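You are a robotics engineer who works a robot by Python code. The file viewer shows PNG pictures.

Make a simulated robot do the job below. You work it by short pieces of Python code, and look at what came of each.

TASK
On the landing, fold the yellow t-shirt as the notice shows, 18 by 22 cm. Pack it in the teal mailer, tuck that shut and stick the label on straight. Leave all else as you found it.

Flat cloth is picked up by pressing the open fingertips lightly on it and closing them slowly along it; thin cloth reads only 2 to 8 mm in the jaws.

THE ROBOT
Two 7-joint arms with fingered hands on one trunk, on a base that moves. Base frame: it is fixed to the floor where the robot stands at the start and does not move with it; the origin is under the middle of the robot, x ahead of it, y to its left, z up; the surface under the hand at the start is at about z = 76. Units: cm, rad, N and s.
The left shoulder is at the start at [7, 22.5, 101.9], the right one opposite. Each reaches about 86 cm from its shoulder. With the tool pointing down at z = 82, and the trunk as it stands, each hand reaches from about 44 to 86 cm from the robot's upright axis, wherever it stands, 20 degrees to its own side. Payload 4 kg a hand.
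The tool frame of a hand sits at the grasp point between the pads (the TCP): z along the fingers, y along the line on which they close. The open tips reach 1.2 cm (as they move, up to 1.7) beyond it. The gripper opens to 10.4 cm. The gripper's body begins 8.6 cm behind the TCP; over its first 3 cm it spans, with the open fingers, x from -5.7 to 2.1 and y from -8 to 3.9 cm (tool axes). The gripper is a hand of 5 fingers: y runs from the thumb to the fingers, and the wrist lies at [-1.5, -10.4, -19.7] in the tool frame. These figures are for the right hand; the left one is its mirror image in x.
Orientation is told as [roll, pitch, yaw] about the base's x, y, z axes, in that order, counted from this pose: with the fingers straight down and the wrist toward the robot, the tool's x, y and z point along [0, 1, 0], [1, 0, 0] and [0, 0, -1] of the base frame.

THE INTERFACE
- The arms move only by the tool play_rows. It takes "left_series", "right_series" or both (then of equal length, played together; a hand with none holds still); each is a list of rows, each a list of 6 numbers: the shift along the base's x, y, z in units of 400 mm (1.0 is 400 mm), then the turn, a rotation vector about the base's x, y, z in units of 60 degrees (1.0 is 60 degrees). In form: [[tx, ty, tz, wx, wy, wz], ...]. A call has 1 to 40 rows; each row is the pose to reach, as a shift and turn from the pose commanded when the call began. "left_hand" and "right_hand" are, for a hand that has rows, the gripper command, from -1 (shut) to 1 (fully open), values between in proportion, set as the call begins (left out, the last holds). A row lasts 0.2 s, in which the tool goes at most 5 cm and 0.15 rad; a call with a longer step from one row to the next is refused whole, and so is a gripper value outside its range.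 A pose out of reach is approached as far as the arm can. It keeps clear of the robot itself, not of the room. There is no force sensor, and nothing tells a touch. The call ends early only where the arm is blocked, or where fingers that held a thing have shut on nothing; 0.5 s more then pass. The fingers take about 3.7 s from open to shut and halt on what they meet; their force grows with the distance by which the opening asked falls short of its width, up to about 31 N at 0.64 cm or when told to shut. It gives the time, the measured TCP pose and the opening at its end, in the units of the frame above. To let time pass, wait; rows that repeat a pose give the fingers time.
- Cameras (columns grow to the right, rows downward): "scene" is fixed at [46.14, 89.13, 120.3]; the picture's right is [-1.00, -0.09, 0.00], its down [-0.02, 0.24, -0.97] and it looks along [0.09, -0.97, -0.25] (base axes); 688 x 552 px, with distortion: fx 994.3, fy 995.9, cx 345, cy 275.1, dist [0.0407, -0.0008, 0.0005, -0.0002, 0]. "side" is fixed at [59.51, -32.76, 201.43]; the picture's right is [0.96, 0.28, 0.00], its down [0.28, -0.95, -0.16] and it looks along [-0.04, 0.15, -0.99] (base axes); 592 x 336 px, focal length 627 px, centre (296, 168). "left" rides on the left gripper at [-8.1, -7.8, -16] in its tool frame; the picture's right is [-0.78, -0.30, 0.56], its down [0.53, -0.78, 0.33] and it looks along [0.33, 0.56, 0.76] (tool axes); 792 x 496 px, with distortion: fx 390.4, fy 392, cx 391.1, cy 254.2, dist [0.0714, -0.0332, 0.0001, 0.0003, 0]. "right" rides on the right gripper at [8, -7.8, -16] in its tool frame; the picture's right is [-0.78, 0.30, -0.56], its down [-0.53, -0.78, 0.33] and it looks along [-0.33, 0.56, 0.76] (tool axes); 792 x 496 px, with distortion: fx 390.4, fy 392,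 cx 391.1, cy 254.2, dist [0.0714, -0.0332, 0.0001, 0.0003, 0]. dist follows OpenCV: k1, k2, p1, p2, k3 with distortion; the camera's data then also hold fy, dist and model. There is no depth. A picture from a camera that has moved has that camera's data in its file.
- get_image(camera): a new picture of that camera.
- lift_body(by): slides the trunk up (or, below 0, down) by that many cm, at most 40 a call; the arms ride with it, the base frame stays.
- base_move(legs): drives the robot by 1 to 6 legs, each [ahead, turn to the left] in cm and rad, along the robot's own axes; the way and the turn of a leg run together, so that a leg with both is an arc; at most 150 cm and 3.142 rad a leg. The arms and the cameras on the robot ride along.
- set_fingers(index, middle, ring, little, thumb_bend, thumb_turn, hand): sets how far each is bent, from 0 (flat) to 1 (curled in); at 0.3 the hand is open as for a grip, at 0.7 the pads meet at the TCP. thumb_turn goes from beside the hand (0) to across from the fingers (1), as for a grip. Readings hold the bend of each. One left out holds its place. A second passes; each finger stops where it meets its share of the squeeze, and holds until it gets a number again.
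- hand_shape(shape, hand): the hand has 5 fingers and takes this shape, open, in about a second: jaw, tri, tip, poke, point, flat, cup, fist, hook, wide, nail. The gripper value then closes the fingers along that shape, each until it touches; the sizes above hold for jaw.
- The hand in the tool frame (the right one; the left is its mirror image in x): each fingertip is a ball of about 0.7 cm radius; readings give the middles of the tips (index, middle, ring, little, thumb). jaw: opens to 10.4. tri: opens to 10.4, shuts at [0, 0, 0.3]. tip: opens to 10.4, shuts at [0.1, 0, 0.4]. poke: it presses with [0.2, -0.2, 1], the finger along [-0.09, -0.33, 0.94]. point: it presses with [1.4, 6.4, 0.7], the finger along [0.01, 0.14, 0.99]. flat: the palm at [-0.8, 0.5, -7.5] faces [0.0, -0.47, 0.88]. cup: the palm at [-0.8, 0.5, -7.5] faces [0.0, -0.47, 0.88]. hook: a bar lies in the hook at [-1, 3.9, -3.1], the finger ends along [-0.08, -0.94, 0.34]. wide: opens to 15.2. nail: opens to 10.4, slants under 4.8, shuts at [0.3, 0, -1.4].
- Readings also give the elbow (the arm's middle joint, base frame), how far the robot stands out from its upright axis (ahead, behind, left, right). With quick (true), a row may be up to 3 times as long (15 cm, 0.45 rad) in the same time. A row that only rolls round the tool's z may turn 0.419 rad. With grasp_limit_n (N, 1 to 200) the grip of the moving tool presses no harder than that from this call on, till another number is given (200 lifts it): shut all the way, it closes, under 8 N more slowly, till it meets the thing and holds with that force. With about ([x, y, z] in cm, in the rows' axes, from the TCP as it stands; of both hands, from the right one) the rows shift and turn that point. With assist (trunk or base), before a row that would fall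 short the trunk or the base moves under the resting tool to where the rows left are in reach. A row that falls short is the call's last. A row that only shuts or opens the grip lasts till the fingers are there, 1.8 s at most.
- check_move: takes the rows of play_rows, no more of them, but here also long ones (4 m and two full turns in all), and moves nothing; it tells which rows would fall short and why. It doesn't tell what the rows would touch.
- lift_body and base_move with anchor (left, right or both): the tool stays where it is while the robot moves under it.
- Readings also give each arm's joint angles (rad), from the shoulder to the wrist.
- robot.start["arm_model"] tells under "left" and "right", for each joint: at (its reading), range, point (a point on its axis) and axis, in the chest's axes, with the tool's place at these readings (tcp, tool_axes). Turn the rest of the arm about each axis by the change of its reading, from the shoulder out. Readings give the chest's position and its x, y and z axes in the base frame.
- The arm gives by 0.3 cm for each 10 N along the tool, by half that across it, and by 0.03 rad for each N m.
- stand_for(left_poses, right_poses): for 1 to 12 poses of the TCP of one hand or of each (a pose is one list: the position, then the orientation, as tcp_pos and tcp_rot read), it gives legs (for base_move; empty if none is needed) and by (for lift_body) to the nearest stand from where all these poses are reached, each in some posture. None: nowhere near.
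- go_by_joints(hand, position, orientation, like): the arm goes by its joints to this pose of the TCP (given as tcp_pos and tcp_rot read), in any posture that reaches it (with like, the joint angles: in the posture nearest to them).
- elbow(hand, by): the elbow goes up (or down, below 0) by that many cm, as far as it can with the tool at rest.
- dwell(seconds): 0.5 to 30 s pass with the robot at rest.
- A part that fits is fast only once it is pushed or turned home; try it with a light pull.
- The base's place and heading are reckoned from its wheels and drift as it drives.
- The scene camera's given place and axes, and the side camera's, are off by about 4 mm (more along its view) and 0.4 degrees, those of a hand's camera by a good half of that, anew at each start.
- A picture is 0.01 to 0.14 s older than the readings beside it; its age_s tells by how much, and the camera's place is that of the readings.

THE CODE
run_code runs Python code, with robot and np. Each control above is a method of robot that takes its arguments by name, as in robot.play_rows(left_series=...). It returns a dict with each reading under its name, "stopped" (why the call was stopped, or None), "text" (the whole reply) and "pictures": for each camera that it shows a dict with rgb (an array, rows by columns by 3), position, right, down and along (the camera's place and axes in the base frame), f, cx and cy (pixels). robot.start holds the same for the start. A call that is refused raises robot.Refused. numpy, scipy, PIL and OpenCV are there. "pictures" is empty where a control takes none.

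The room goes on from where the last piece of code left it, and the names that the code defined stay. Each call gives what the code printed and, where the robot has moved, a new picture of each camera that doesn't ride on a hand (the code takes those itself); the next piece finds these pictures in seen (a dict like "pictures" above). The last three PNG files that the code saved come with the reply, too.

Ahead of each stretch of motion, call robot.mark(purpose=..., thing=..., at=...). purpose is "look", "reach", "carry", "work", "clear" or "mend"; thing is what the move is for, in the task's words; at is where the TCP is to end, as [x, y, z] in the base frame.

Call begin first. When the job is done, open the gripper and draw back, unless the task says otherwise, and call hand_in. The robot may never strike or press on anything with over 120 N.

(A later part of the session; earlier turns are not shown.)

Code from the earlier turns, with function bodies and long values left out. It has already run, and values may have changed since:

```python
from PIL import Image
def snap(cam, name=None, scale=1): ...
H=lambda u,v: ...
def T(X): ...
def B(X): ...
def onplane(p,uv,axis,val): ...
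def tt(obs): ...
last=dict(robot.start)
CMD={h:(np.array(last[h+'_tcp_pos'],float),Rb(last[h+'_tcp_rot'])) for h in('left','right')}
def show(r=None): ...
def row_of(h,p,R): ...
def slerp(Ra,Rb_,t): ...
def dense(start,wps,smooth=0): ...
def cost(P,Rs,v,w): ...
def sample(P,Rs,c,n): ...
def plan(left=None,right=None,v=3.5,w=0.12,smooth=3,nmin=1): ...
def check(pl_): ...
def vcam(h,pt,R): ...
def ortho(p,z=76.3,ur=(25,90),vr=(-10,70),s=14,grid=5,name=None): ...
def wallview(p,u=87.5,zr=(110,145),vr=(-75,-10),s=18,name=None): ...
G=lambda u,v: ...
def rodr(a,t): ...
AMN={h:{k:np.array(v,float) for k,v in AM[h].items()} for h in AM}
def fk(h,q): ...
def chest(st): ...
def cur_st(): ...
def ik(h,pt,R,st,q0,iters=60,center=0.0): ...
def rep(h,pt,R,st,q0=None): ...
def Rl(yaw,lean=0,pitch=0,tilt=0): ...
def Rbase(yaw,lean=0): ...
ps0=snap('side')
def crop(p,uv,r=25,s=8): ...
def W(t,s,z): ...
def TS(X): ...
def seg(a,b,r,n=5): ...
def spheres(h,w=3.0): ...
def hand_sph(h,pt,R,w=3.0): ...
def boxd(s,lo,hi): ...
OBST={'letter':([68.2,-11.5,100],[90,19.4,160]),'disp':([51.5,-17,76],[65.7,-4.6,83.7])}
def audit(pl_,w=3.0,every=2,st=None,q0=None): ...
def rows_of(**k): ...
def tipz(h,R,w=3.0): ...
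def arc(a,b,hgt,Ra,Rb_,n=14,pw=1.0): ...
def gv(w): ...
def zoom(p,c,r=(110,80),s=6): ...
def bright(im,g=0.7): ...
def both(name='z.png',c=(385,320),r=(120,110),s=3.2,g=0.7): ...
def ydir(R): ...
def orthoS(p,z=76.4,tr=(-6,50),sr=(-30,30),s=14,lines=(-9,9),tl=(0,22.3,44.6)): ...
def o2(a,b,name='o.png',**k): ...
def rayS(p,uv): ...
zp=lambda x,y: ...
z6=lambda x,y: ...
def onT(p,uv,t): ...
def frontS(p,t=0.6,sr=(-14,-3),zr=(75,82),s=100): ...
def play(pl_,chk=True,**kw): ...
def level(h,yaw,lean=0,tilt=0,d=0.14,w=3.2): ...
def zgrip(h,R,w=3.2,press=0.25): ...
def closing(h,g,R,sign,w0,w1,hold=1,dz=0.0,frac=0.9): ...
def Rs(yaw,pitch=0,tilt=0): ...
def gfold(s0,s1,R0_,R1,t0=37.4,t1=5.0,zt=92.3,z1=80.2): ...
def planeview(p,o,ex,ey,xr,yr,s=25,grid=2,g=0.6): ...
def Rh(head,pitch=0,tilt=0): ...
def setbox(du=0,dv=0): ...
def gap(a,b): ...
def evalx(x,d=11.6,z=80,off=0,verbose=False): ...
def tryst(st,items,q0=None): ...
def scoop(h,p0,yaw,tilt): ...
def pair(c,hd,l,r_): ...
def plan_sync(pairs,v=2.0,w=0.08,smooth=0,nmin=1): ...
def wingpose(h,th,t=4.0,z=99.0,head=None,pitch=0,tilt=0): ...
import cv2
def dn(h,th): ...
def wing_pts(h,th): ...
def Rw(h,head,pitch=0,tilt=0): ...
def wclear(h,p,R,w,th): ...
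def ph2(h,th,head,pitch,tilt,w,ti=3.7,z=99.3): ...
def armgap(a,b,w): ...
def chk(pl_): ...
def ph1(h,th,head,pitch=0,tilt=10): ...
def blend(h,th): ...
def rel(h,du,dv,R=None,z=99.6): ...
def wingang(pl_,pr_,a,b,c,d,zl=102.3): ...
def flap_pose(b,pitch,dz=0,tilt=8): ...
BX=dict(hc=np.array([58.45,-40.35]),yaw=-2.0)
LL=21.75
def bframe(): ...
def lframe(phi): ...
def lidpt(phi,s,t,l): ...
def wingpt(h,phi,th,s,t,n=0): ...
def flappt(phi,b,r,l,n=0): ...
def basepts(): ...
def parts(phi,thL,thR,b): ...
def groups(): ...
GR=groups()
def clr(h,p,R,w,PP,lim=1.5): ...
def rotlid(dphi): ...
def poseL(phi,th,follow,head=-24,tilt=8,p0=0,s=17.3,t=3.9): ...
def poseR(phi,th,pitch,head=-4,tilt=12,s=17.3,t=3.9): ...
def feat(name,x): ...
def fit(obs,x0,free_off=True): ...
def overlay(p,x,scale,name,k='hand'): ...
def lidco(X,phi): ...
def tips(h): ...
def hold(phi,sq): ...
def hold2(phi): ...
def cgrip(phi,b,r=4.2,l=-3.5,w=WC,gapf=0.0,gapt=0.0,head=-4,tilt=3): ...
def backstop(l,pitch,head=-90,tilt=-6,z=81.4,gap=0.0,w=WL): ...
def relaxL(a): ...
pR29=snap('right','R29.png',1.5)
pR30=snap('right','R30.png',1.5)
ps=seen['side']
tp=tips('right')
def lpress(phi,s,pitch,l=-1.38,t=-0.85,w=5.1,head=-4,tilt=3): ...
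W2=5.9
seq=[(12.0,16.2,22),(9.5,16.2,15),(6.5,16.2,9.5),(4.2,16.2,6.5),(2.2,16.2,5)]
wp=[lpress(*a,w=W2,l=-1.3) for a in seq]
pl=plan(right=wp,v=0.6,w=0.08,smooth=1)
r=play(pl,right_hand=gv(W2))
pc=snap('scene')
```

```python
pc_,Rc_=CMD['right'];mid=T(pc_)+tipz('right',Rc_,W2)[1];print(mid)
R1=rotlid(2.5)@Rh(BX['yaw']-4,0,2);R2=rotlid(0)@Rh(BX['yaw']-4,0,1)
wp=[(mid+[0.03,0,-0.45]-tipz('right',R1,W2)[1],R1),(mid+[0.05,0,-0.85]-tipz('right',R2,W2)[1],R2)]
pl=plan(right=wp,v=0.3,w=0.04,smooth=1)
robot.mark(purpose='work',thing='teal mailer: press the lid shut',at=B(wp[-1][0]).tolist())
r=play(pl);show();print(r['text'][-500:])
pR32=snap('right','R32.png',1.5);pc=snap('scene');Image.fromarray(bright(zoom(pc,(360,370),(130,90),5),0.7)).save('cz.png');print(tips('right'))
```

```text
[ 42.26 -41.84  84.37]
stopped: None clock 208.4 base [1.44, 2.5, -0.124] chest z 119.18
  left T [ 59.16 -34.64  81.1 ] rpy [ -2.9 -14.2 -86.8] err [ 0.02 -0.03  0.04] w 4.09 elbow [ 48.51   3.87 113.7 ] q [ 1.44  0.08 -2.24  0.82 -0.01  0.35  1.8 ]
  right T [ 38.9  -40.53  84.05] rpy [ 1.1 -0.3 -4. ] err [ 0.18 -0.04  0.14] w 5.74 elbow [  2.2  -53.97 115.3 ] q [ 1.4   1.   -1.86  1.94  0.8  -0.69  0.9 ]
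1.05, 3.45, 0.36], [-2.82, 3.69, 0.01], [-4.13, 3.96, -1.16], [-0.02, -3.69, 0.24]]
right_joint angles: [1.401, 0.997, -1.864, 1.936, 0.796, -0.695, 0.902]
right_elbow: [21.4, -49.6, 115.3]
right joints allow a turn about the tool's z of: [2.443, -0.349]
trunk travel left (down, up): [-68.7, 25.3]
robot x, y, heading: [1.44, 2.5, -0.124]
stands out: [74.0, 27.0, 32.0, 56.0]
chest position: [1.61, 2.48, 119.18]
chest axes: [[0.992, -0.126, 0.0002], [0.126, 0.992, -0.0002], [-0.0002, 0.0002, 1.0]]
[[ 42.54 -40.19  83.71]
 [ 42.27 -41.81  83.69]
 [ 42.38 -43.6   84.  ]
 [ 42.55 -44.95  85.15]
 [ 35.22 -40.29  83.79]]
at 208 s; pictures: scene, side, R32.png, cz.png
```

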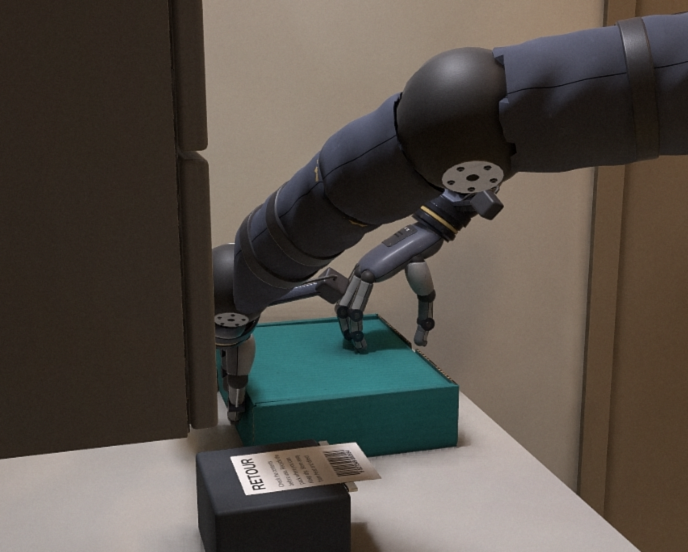

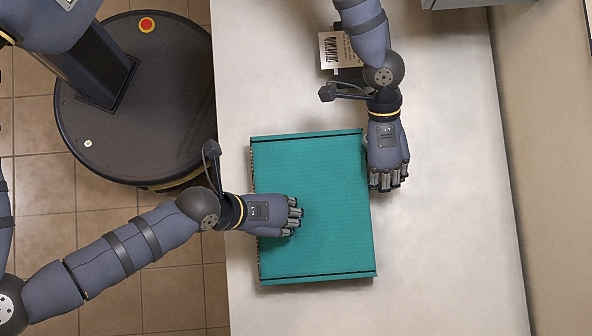

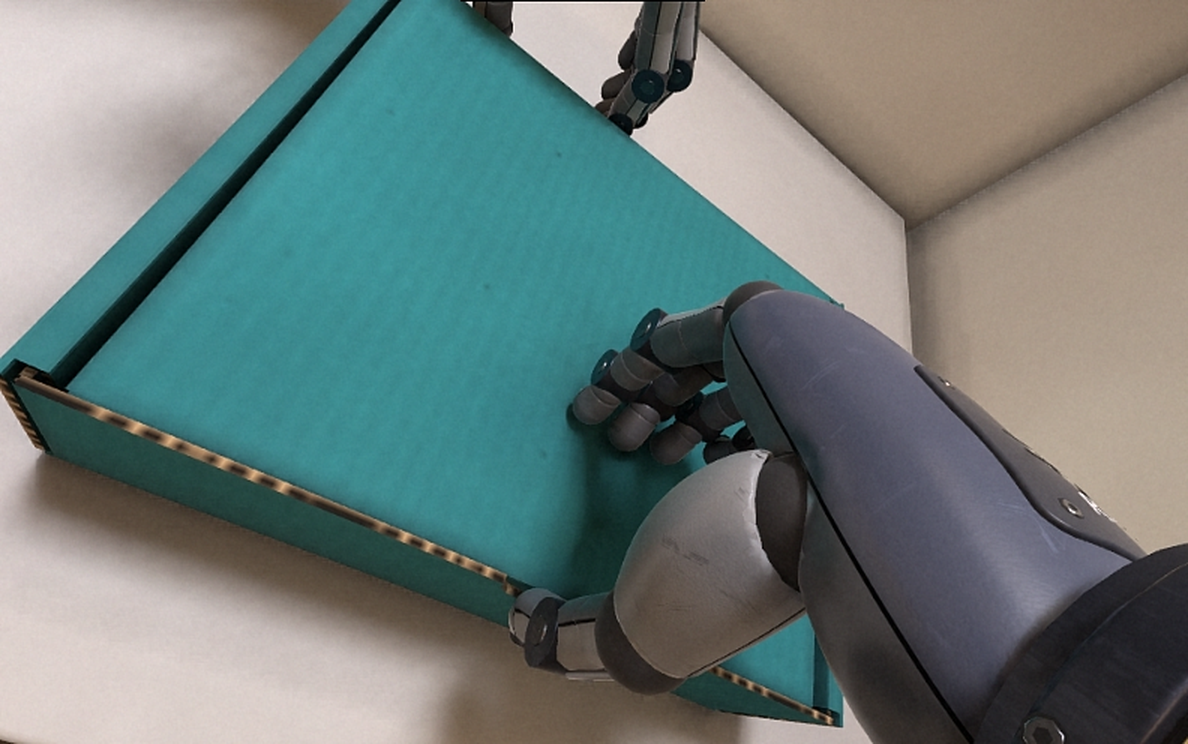

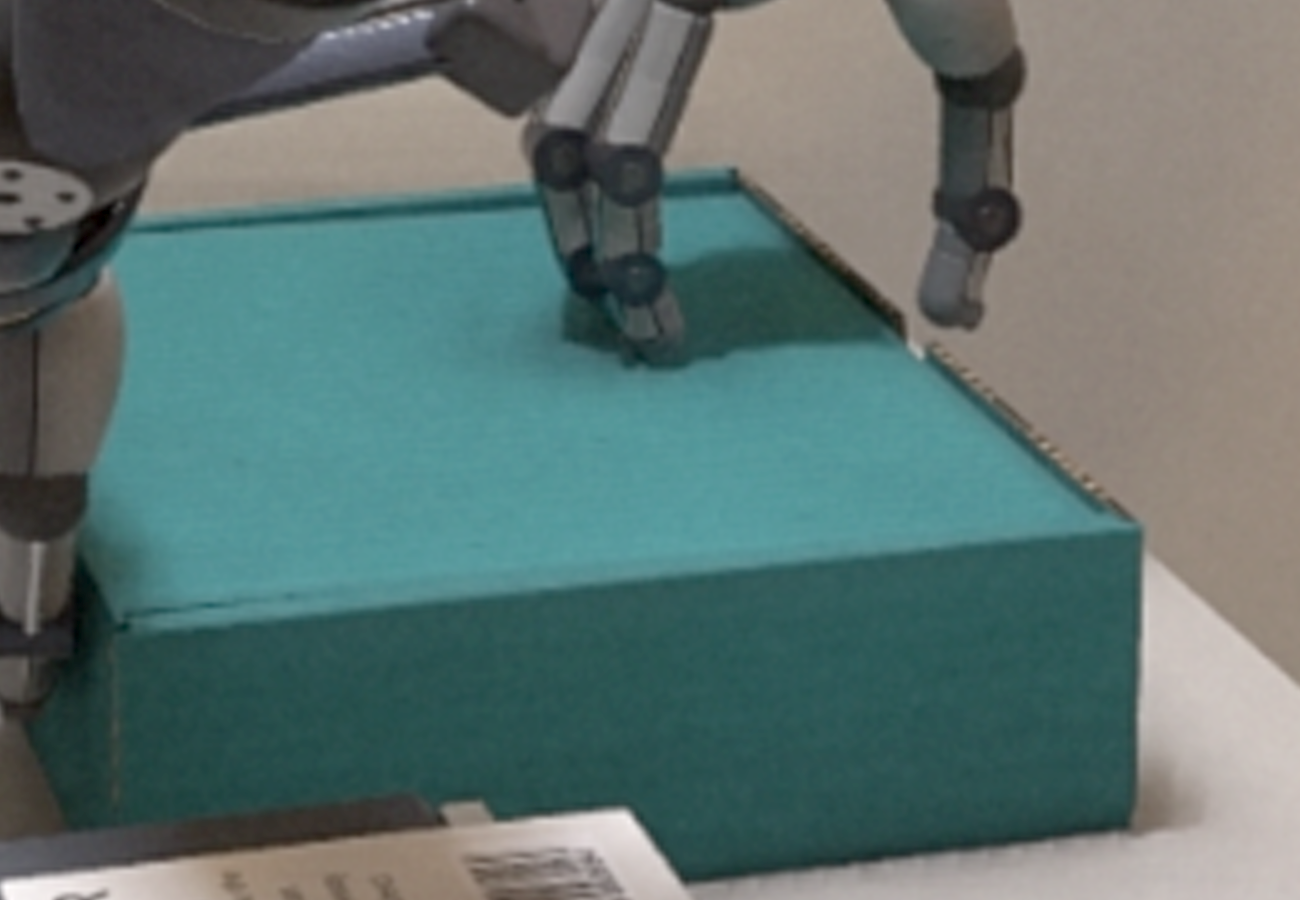

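```python
Image.fromarray(bright(zoom(pc,(295,485),(110,65),6.5),0.6)).save('cz.png')
Image.fromarray(bright(zoom(ps0,(350,50),(55,45),12),0.7)).save('sz.png')
print(OBST); print(GR)
```

```text
{'letter': (array([ 68.25, -10.6 , 100.  ]), array([ 89.65,  19.9 , 160.  ])), 'disp': (array([ 51.05, -16.  ,  76.  ]), array([65.35, -3.7 , 83.7 ])), 'lid': (array([ 58.95, -59.6 ,  76.  ]), array([ 59.45, -21.6 , 110.8 ])), 'front': (array([ 37.25, -54.7 ,  76.  ]), array([ 37.75, -26.4 ,  83.  ])), 'wL': (array([ 37.25, -27.3 ,  76.  ]), array([ 59.05, -26.4 ,  83.  ])), 'wR': (array([ 37.25, -54.7 ,  76.  ]), array([ 59.05, -53.8 ,  83.  ])), 'wall': (array([-100.35,  -90.3 ,    0.  ]), array([ 99.65, -73.  , 250.  ]))}
{'body': array([ 0,  1,  2,  3,  4,  5,  6,  7,  8,  9, 10, 11, 12, 13, 14, 15, 16, 17, 18, 19, 20, 21, 22, 23, 65, 66, 67, 68, 69]), 'idx': array([24, 25, 26, 27, 28, 29, 30, 31]), 'oth': array([32, 33, 34, 35, 36, 37, 38, 39, 40, 41, 42, 43, 44, 45, 46, 47, 48, 49, 50, 51, 52, 53, 54, 55]), 'th': array([56, 57, 58, 59, 60, 61, 62, 63, 64])}
at 208 s; pictures: cz.png, sz.png
```

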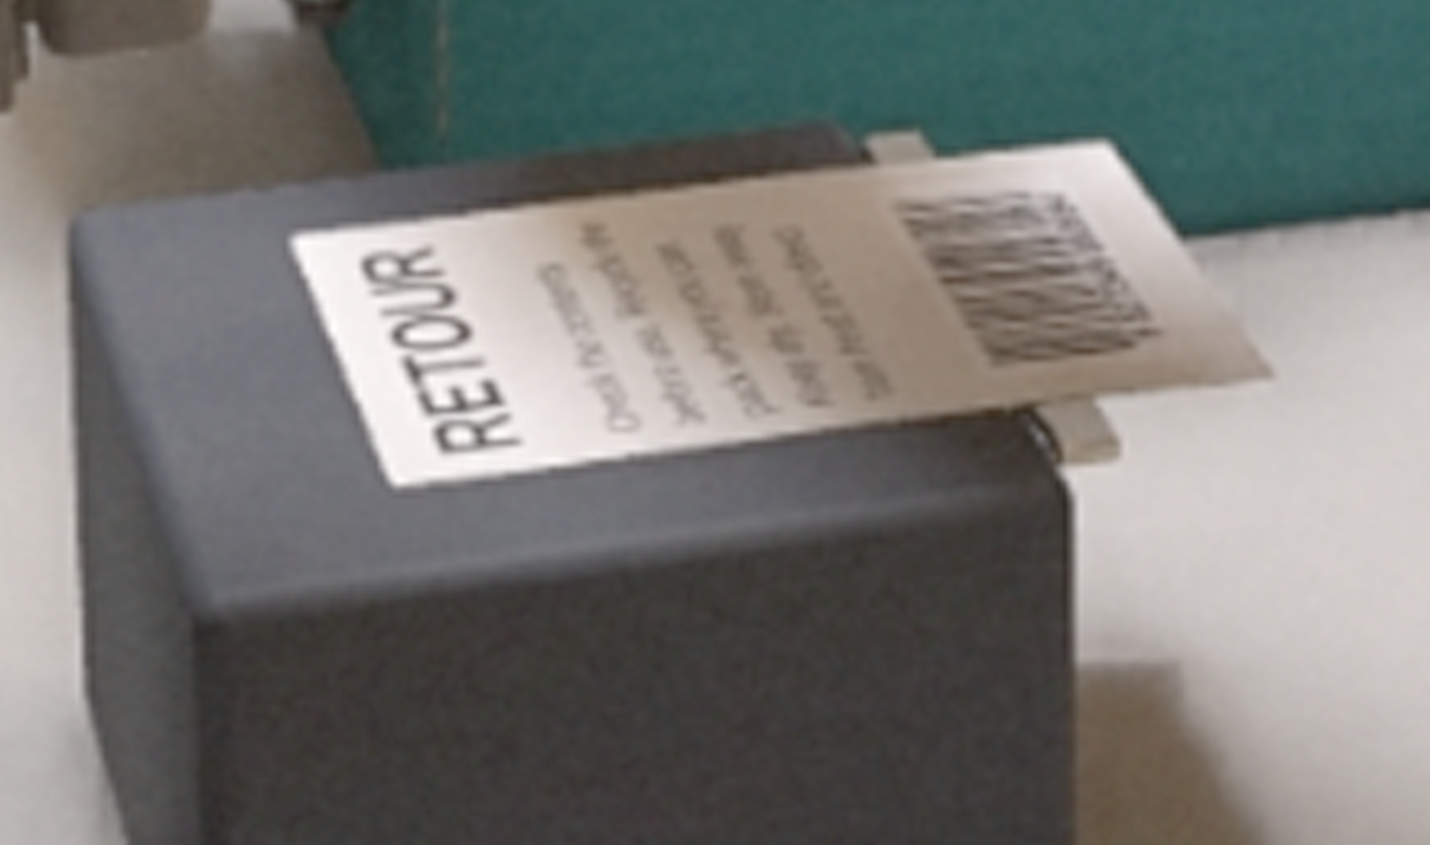

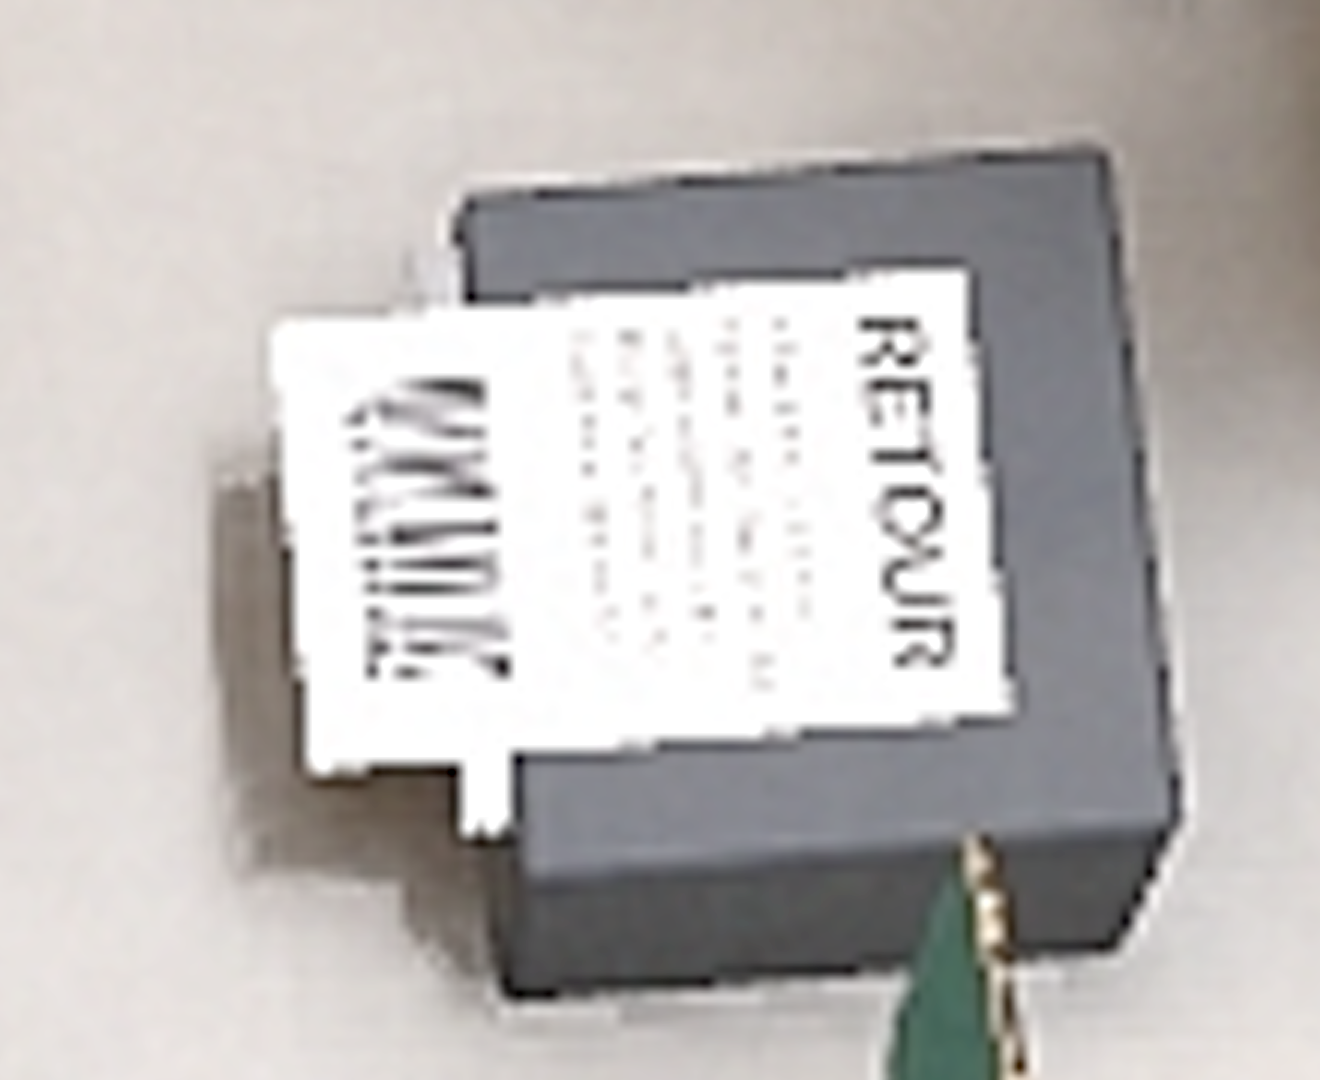

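```python
zc=lambda u,v:(295-110+u/6.5,485-65+v/6.5); zs=lambda u,v:(350-55+u/12,50-45+v/12)
LAB={}
for n,a,b in[('nearL',(1274,378),(272,323)),('nearR',(1108,141),(310,772)),('farL',(394,487),(966,268)),('farR',(290,235),(1016,712)),('peelR',(920,131),(462,836))]:
    X,e=tt([(pc,zc(*a)),(ps0,zs(*b))]);LAB[n]=X;print(n,X,e)
print('farR hand',tt([(pR29,H(89,53)),(pc,zc(290,235))]),onplane(pR29,[H(89,53)],2,83.45))
st=cur_st();print(st)
for dz in(0,-8,-16):
  s2=list(st);s2[-1]=st[-1]+dz
  for pt in(50,60,68):
    print('pitch',pt,end=' ');tryst(tuple(np.round(s2,1)),[('right',np.array([52.5,-10.2,83.5]),Rh(0,pt)),('right',np.array([42.5,-40.7,85.5]),Rh(0,pt))])
```

```text
nearL [51.66 -6.06 83.56] [0.21 0.21]
nearR [ 51.62 -13.76  83.56] [0.2 0.2]
farL [63.09 -6.09 83.6 ] [0.24 0.24]
farR [ 63.13 -13.73  83.61] [0.23 0.23]
peelR [ 53.99 -15.02  83.47] [0.2 0.2]
farR hand (array([ 62.73, -13.97,  83.27]), array([0.2, 0.2])) [ 61.94 -14.24  83.45]
(np.float64(2.3918170015328397), np.float64(1.7383070589451268), np.float64(-28.10467665962221), np.float64(119.18))
pitch 50 (np.float64(2.4), np.float64(1.7), np.float64(-28.1), np.float64(119.2)) r e0.0 m0.64 el[9, -34, 91] | r e0.0 m0.69 el[-10, -41, 94]
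pitch 60 (np.float64(2.4), np.float64(1.7), np.float64(-28.1), np.float64(119.2)) r e0.0 m0.62 el[9, -33, 90] | r e0.0 m0.79 el[-10, -34, 90]
pitch 68 (np.float64(2.4), np.float64(1.7), np.float64(-28.1), np.float64(119.2)) r e0.0 m0.60 el[9, -33, 90] | r e0.0 m0.90 el[-9, -35, 90]
pitch 50 (np.float64(2.4), np.float64(1.7), np.float64(-28.1), np.float64(111.2)) r e0.0 m0.64 el[12, -36, 85] | r e0.0 m0.49 el[-8, -51, 98]
pitch 60 (np.float64(2.4), np.float64(1.7), np.float64(-28.1), np.float64(111.2)) r e0.0 m0.66 el[10, -35, 84] | r e0.0 m0.57 el[-11, -39, 85]
pitch 68 (np.float64(2.4), np.float64(1.7), np.float64(-28.1), np.float64(111.2)) r e0.0 m0.65 el[9, -35, 83] | r e0.0 m0.65 el[-10, -34, 81]
pitch 50 (np.float64(2.4), np.float64(1.7), np.float64(-28.1), np.float64(103.2)) r e0.0 m0.49 el[16, -38, 81] | r e0.0 m0.34 el[-8, -53, 95]
pitch 60 (np.float64(2.4), np.float64(1.7), np.float64(-28.1), np.float64(103.2)) r e0.0 m0.54 el[13, -37, 78] | r e0.0 m0.39 el[-8, -52, 93]
pitch 68 (np.float64(2.4), np.float64(1.7), np.float64(-28.1), np.float64(103.2)) r e0.0 m0.61 el[12, -36, 77] | r e0.0 m0.46 el[-8, -52, 92]
at 208 s; pictures: none, as the robot has not moved
```

```python
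OBST.pop('lid');OBST.pop('front');OBST.pop('wL');OBST.pop('wR')
OBST['box']=(np.array([36.0,-55.0,76]),np.array([58.1,-26.2,82.9]))
OBST['disp']=(np.array([53.6,-16.3,76]),np.array([65.3,-3.9,83.4]))
OBST['shelf']=(np.array([29.2,-73,70]),np.array([87,40,76.05]))
st=cur_st()
for hd in(-90,-75,-60):
  for pt in(0,8):
    print(hd,pt,end=' ');q,e,m,pts=ik('left',np.array([51.3,-40.6,84.0]),Rh(hd,pt,0),st,last['left_joint angles'],center=0.3);print(round(e,2),round(m,2),q.round(2),pts[3].round(0),pts[5].round(0))
pL,RL=CMD['left'];pL=T(pL);pR,RR=CMD['right'];pR=T(pR)
wl=[(pL+[0.7,0,1.5],RL),(pL+[0.5,-0.3,6],RL),(np.array([56.0,-38,91.0]),Rh(-80,10,-1))]
wr=[(pR+[0,0,2.0],RR),(np.array([38.8,-36,89.5]),Rh(-3,12,1)),(np.array([40.5,-24,91.0]),Rh(-1,32,0)),(np.array([44.0,-12.5,89.0]),Rh(0,48,0))]
pl=plan(left=wl,right=wr,v=3.0,w=0.1,smooth=2.5);q=audit(pl,4.0,1);chk(pl)
```

```text
-90 0 0.0 0.23 [ 1.45 -0.13 -2.    0.75 -1.11  0.58  2.77] [ 45.  -2. 114.] [ 53. -30. 104.]
-90 8 0.0 0.3 [ 1.55 -0.1  -2.26  0.9  -0.61  0.29  2.51] [ 46.  -1. 117.] [ 53. -28. 102.]
-75 0 2.67 0.0 [ 1.7  -0.31 -2.57  0.89 -0.54  0.27  3.  ] [ 41.  -6. 121.] [ 49. -31. 104.]
-75 8 6.09 0.0 [ 1.75 -0.29 -2.57  1.05  0.52  0.02  2.03] [ 42.  -6. 123.] [ 47. -29. 104.]
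-60 0 16.77 0.0 [ 1.91 -0.4  -2.57  1.04  0.02  0.14  3.  ] [ 38.  -8. 128.] [ 44. -33. 111.]
-60 8 0.0 0.4 [ 1.26  0.   -1.65  1.1   0.72 -0.76  0.89] [ 46.   2. 109.] [ 46. -29. 102.]
  left {'err': 0.0, 'margin': 0.14, 'low': 80.39, 'letter': 5.96, 'disp': 10.14, 'wall': 29.94, 'box': 0.29, 'shelf': 4.34}
  right {'err': 0.0, 'margin': 0.19, 'low': 85.35, 'letter': 23.27, 'disp': 9.77, 'wall': 13.99, 'box': 2.45, 'shelf': 9.3}
  between arms 6.0, rows 11
11 rows: ['every row is in reach']
at 208 s; pictures: scene, side
```

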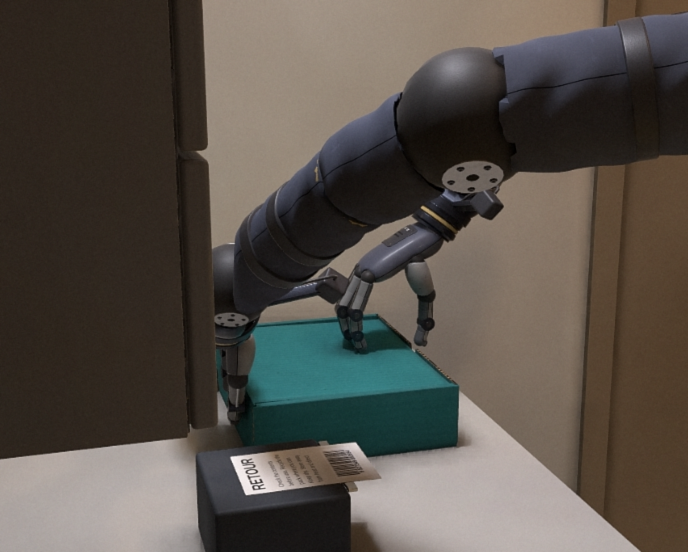

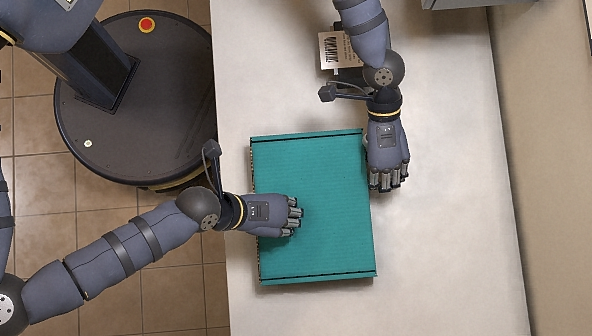

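```python
for hd in(-105,-97,-90,-84):
  for pt in(0,5,12):
    q=last['left_joint angles'];out=[]
    for P in([57,-37,90.5],[51.3,-40.6,84.0]):
        q,e,m,pts=ik('left',np.array(P),Rh(hd,pt,0),st,q,center=0.3);out.append('e%.1f m%.2f %s'%(e,m,q.round(2)))
    print(hd,pt,' | '.join(out))
print(AMN['left']['range'])
```

```text
-105 0 e0.0 m0.34 [ 1.46 -0.07 -1.73  0.56 -0.99  0.95  2.22] | e0.0 m0.21 [ 1.3  -0.19 -1.56  0.49 -1.27  0.88  2.28]
-105 5 e0.0 m0.40 [ 1.46  0.   -1.75  0.65 -0.89  0.86  2.17] | e0.0 m0.29 [ 1.29 -0.12 -1.59  0.6  -1.18  0.79  2.25]
-105 12 e0.0 m0.48 [ 1.44  0.07 -1.77  0.74 -0.75  0.76  2.06] | e0.0 m0.36 [ 1.27 -0.04 -1.62  0.7  -1.02  0.68  2.14]
-97 0 e0.0 m0.39 [ 1.51 -0.01 -1.84  0.71 -1.    0.8   2.45] | e0.0 m0.27 [ 1.32 -0.13 -1.65  0.65 -1.35  0.77  2.57]
-97 5 e0.0 m0.45 [ 1.53  0.05 -1.9   0.81 -0.88  0.69  2.39] | e0.0 m0.34 [ 1.33 -0.06 -1.73  0.76 -1.22  0.64  2.54]
-97 12 e0.0 m0.52 [ 1.53  0.11 -1.94  0.9  -0.7   0.55  2.25] | e0.0 m0.40 [ 1.36  0.   -1.85  0.85 -0.97  0.46  2.4 ]
-90 0 e0.0 m0.35 [ 1.58  0.   -1.98  0.82 -0.98  0.68  2.65] | e0.0 m0.18 [ 1.36 -0.1  -1.76  0.75 -1.4   0.68  2.82]
-90 5 e0.0 m0.43 [ 1.62  0.04 -2.09  0.91 -0.8   0.53  2.57] | e0.0 m0.22 [ 1.44 -0.06 -1.99  0.85 -1.14  0.47  2.78]
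-90 12 e0.0 m0.40 [ 1.64  0.09 -2.16  1.01 -0.53  0.35  2.35] | e0.0 m0.34 [ 1.53 -0.05 -2.22  0.95 -0.57  0.22  2.42]
-84 0 e0.0 m0.19 [ 1.65 -0.01 -2.14  0.89 -0.91  0.57  2.81] | e0.7 m0.00 [ 1.45 -0.11 -1.98  0.82 -1.31  0.56  3.  ]
-84 5 e0.0 m0.26 [ 1.72 -0.   -2.3   0.98 -0.62  0.38  2.66] | e0.0 m0.16 [ 1.62 -0.17 -2.4   0.92 -0.65  0.25  2.78]
-84 12 e0.0 m0.20 [ 1.74  0.03 -2.37  1.08 -0.24  0.2   2.31] | e0.0 m0.12 [ 1.63 -0.13 -2.44  1.02 -0.    0.07  2.15]
[[-1.15  2.97]
 [-0.4   2.57]
 [-2.57  2.57]
 [ 0.03  2.51]
 [-2.86  2.86]
 [-2.01  2.01]
 [-3.    3.  ]]
at 208 s; pictures: none, as the robot has not moved
```

```python
wl=[(pL+[0.7,0,1.5],RL),(pL+[0.6,-0.3,6],Rh(-91,11,-2)),(np.array([57.5,-37,91.0]),Rh(-96,7,0))]
wr=[(pR+[0,0,2.2],RR),(np.array([38.8,-36,88.8]),Rh(-3,13,1)),(np.array([40.5,-24,89.5]),Rh(-1,33,0)),(np.array([44.5,-12.0,88.0]),Rh(0,50,0))]
pl=plan(left=wl,right=wr,v=3.0,w=0.1,smooth=2.5);q=audit(pl,4.0,1)
robot.mark(purpose='reach',thing='label',at=B(wr[-1][0]).tolist())
r=play(pl,right_hand=gv(3.8));show()
pR33=snap('right','R33.png',1.5);pL33=snap('left','L33.png',1.5);pc=snap('scene');Image.fromarray(bright(zoom(pc,(350,400),(140,110),5),0.7)).save('cz.png')
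```

```text
left {'err': 0.0, 'margin': 0.39, 'low': 80.22, 'letter': 5.87, 'disp': 9.99, 'wall': 30.45, 'box': 0.24, 'shelf': 4.17}
  right {'err': 0.0, 'margin': 0.22, 'low': 84.98, 'letter': 23.23, 'disp': 8.82, 'wall': 13.99, 'box': 2.31, 'shelf': 8.93}
  between arms 8.6, rows 12
stopped: None clock 211.9 base [1.44, 2.5, -0.124] chest z 119.21
  left T [ 57.55 -37.08  90.98] rpy [ -0.1  -6.8 -96. ] err [ 0.05 -0.08 -0.02] w 4.09 elbow [ 47.94   1.84 120.  ] q [ 1.63  0.02 -2.16  0.83 -0.47  0.58  2.23]
  right T [ 44.5  -11.97  87.97] rpy [  0.3 -49.9  -0.5] err [ 0.    0.03 -0.03] w 3.75 elbow [ 10.72 -41.82  96.6 ] q [ 0.76  0.43 -1.74  2.03 -0.86 -1.22  1.63]
at 212 s; pictures: scene, side, R33.png, L33.png, cz.png
```

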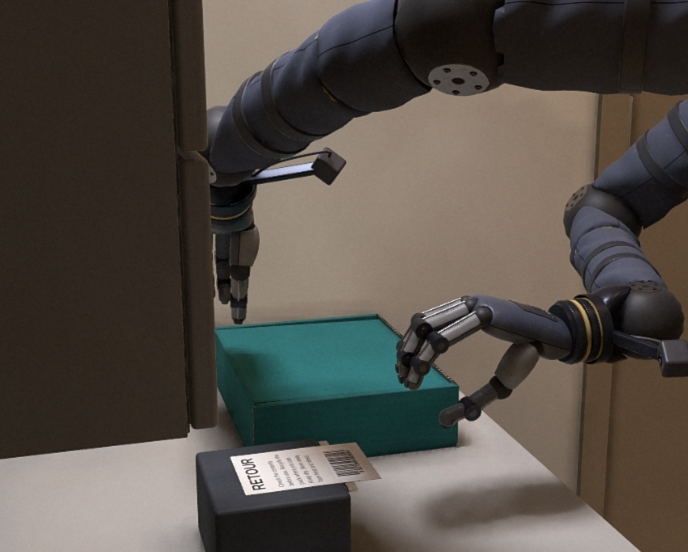

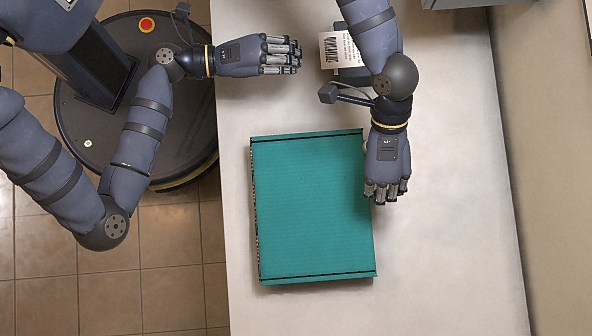

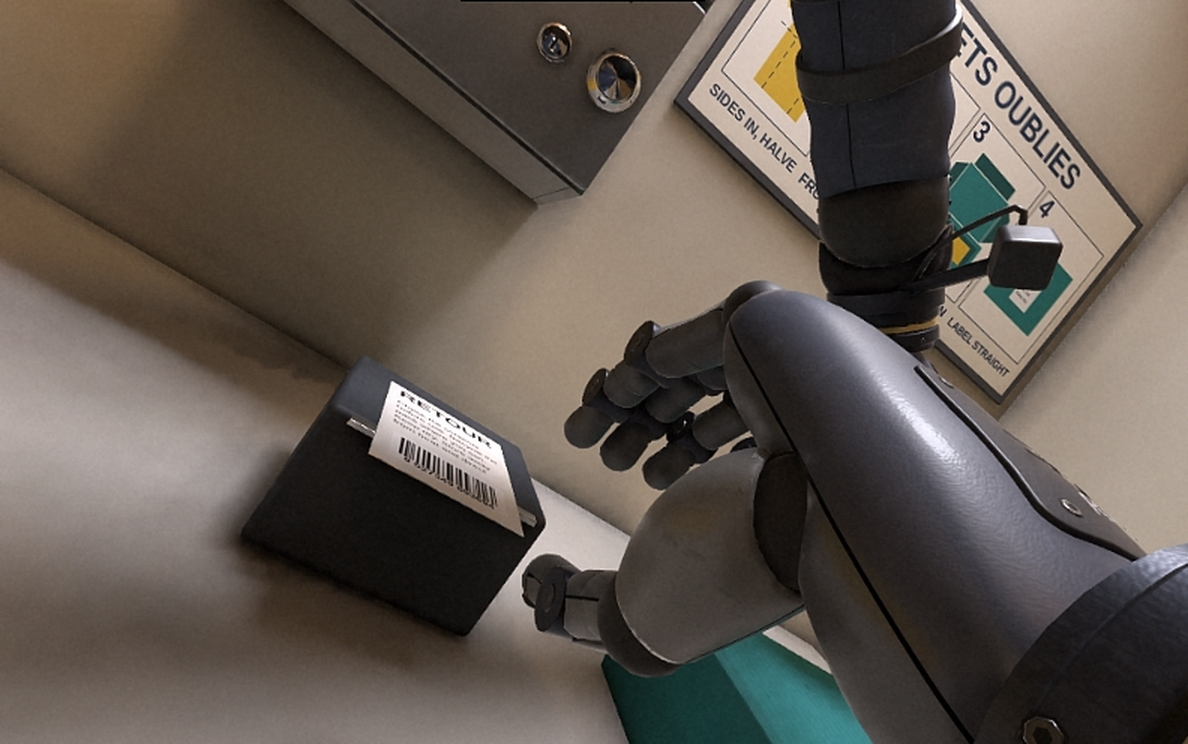

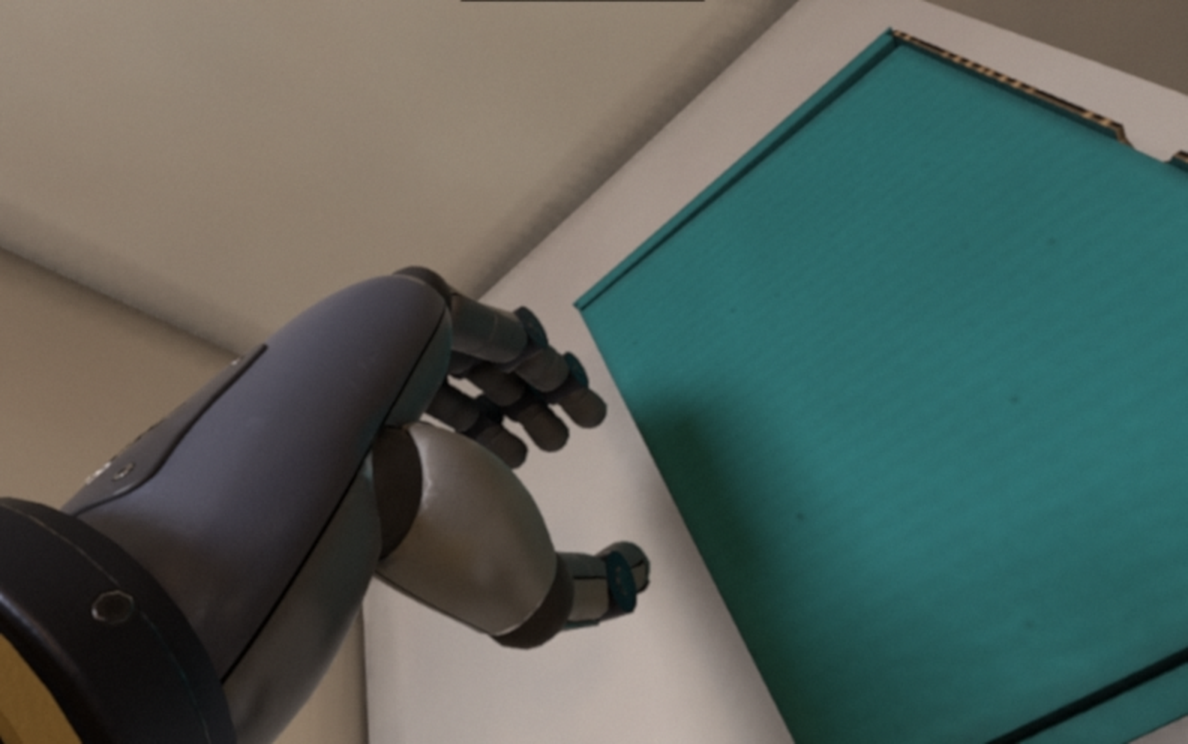

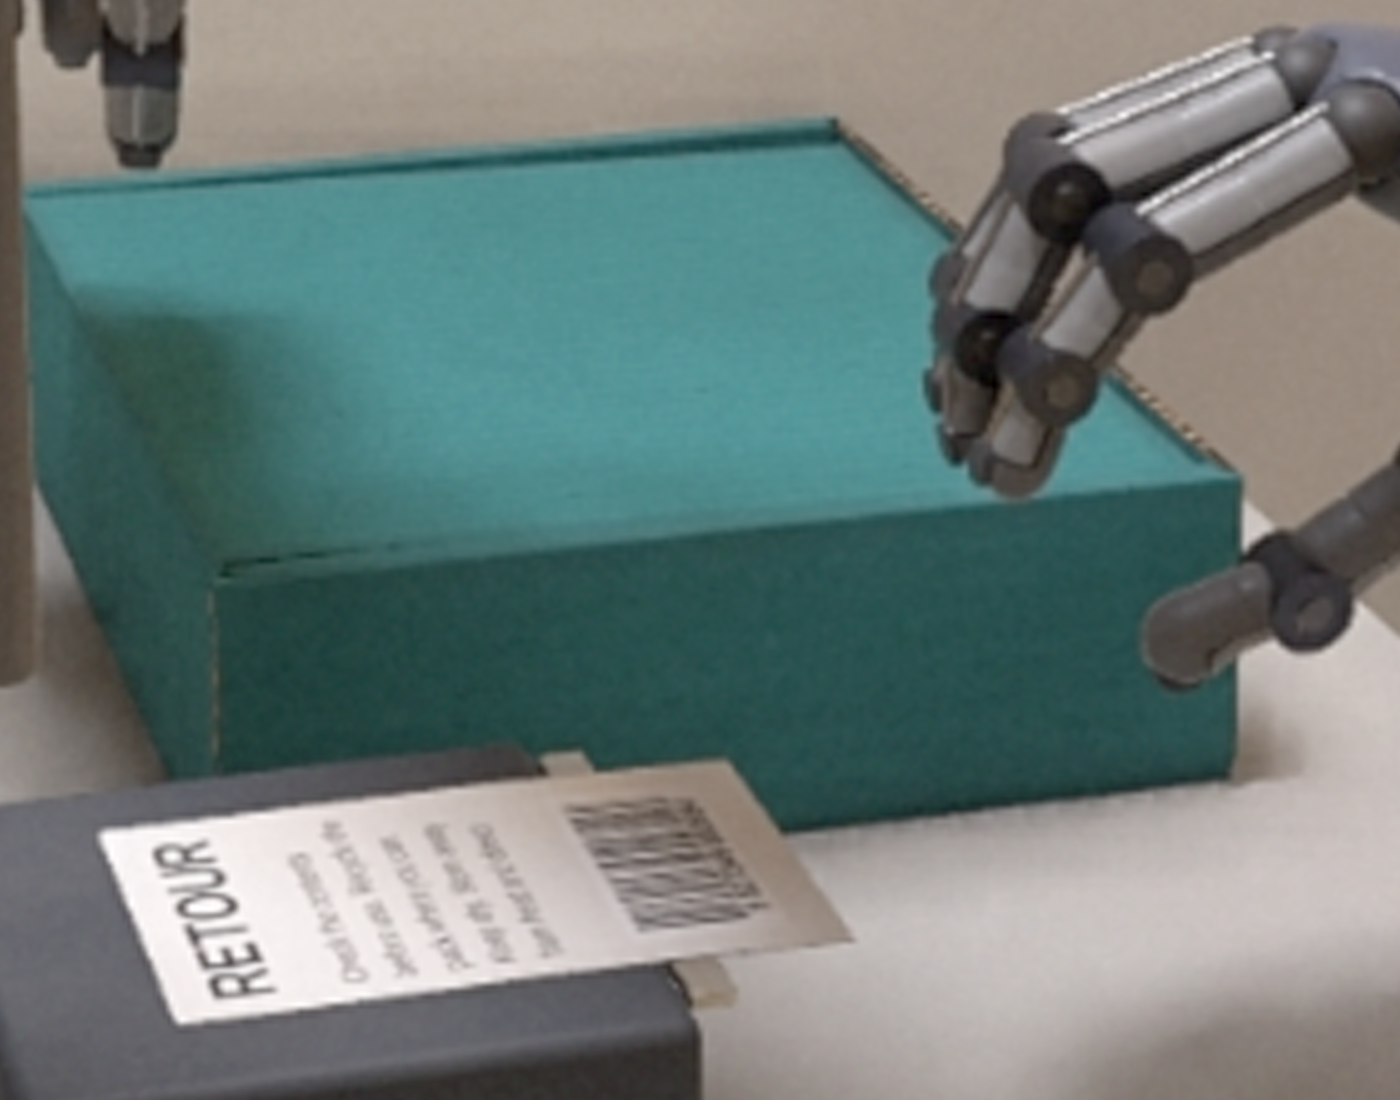

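```python
Image.fromarray(bright(zoom(pR33,(300,310),(85,70),8),0.7)).save('Rz.png')
ps=seen['side'];ps33=ps
Image.fromarray(bright(zoom(ps,(315,205),(90,90),6),0.7)).save('sz.png')
for n,uv in[('nearL',(369,454)),('nearR',(523,537)),('farL',(392,381)),('farR',(501,446))]:
    print(n,[onplane(pR33,[H(*uv)],2,z).round(2) for z in(83.2,83.5)])
print(T(pR33['position']))
```

```text
nearL [array([51.46, -6.58, 83.2 ]), array([50.67, -6.49, 83.5 ])]
nearR [array([ 51.51, -14.31,  83.2 ]), array([ 50.72, -13.97,  83.5 ])]
farL [array([63.62, -6.61, 83.2 ]), array([62.43, -6.52, 83.5 ])]
farR [array([ 63.62, -14.55,  83.2 ]), array([ 62.44, -14.2 ,  83.5 ])]
[27.34 -3.8  92.38]
at 212 s; pictures: Rz.png, sz.png
```

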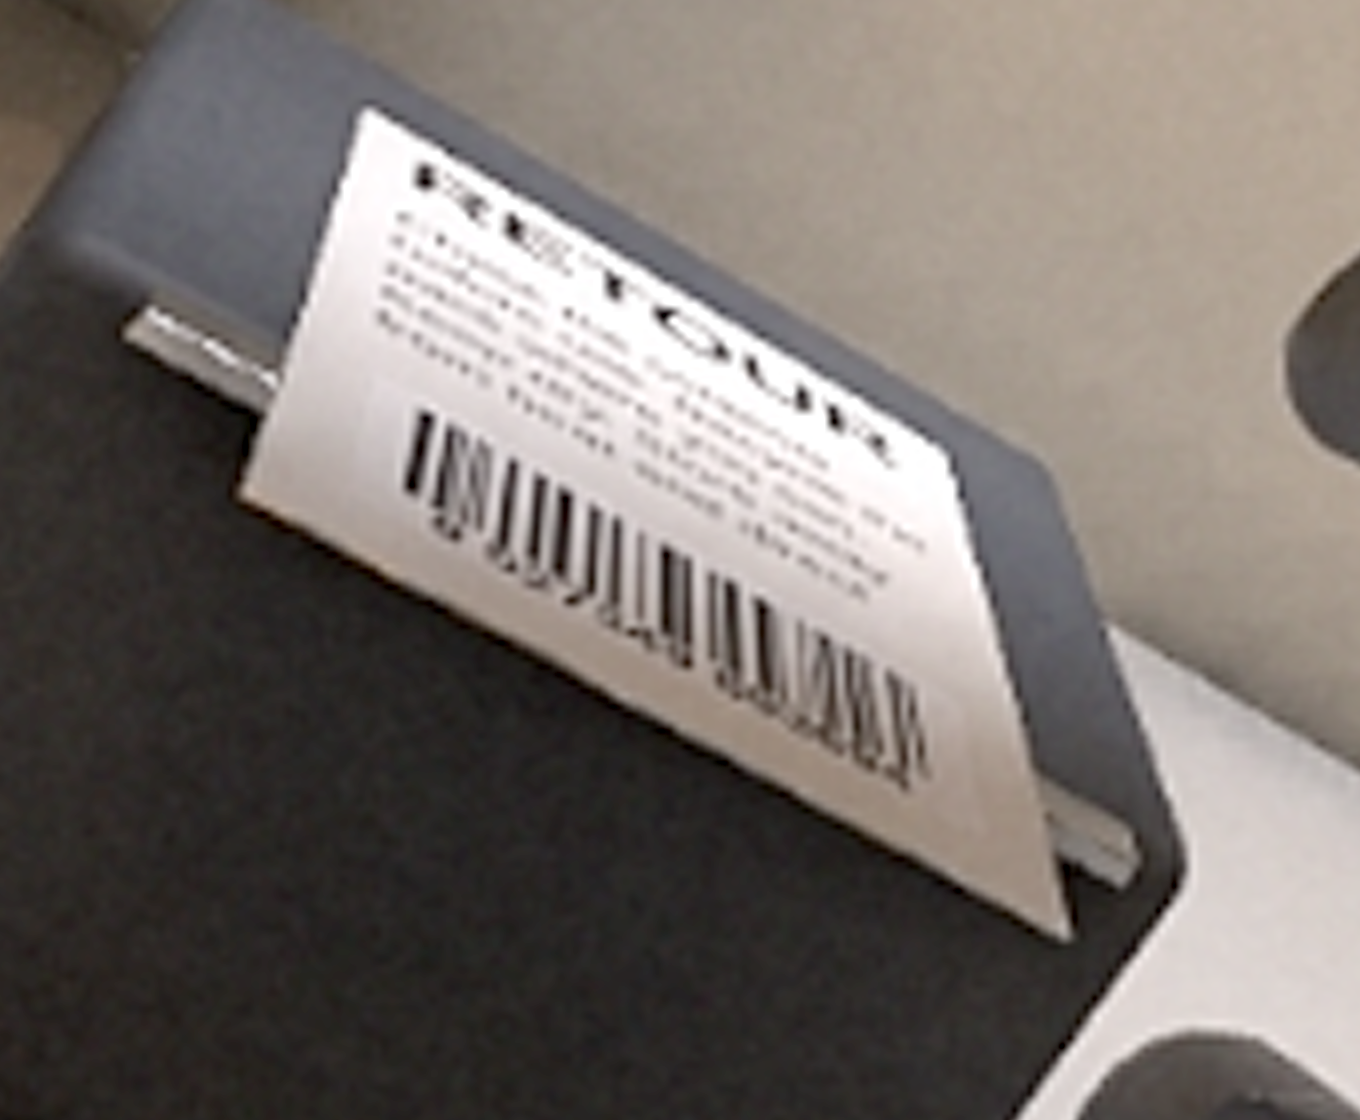

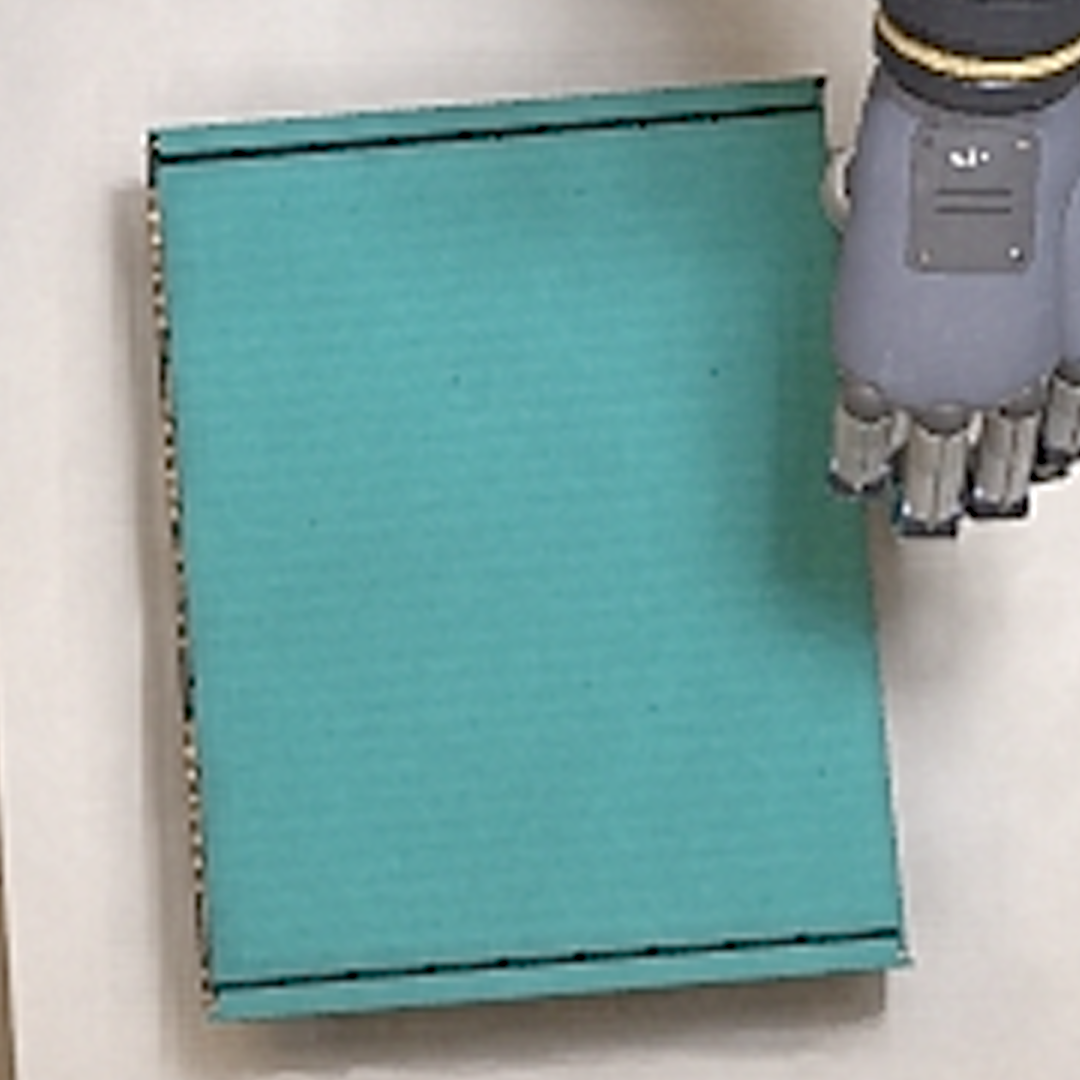

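```python
RG=Rh(0,62,0);PG=np.array([52.15,-10.3,83.5])
wr=[(np.array([47.6,-10.6,84.6]),Rh(0,59,0)),(np.array([49.8,-10.3,83.55]),RG),(PG,RG)]
pl=plan(right=wr,v=1.6,w=0.06,smooth=1.5);q=audit(pl,3.0,1)
robot.mark(purpose='reach',thing='label',at=B(PG).tolist())
r=play(pl,right_hand=gv(2.8));show();print(tips('right'))
pR34=snap('right');Image.fromarray(bright(zoom(pR34,(400,330),(130,100),5),0.6)).save('Rz.png');pc=snap('scene');Image.fromarray(bright(zoom(pc,(380,470),(130,80),5.5),0.7)).save('cz.png')
```

```text
right {'err': 0.0, 'margin': 0.57, 'low': 79.34, 'letter': 19.4, 'disp': 1.18, 'wall': 27.69, 'box': 10.4, 'shelf': 3.29}
  between arms 14.2, rows 6
stopped: None clock 213.7 base [1.44, 2.5, -0.124] chest z 119.24
  left T [ 57.53 -37.06  90.99] rpy [ -0.1  -6.8 -96. ] err [ 0.03 -0.06 -0.01] w 4.09 elbow [ 47.94   1.84 120.  ] q [ 1.63  0.02 -2.16  0.83 -0.47  0.58  2.23]
  right T [ 52.16 -10.33  83.49] rpy [ -0.3 -61.8   0.3] err [ 0.01 -0.03 -0.01] w 2.57 elbow [ 14.14 -36.28  94.6 ] q [ 0.72  0.23 -1.75  1.54 -1.2  -1.13  2.  ]
[[ 53.49  -9.77  85.15]
 [ 53.5  -11.31  85.12]
 [ 53.21 -13.13  85.42]
 [ 52.25 -14.62  86.18]
 [ 51.41 -10.35  81.4 ]]
at 214 s; pictures: scene, side, Rz.png, cz.png
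```

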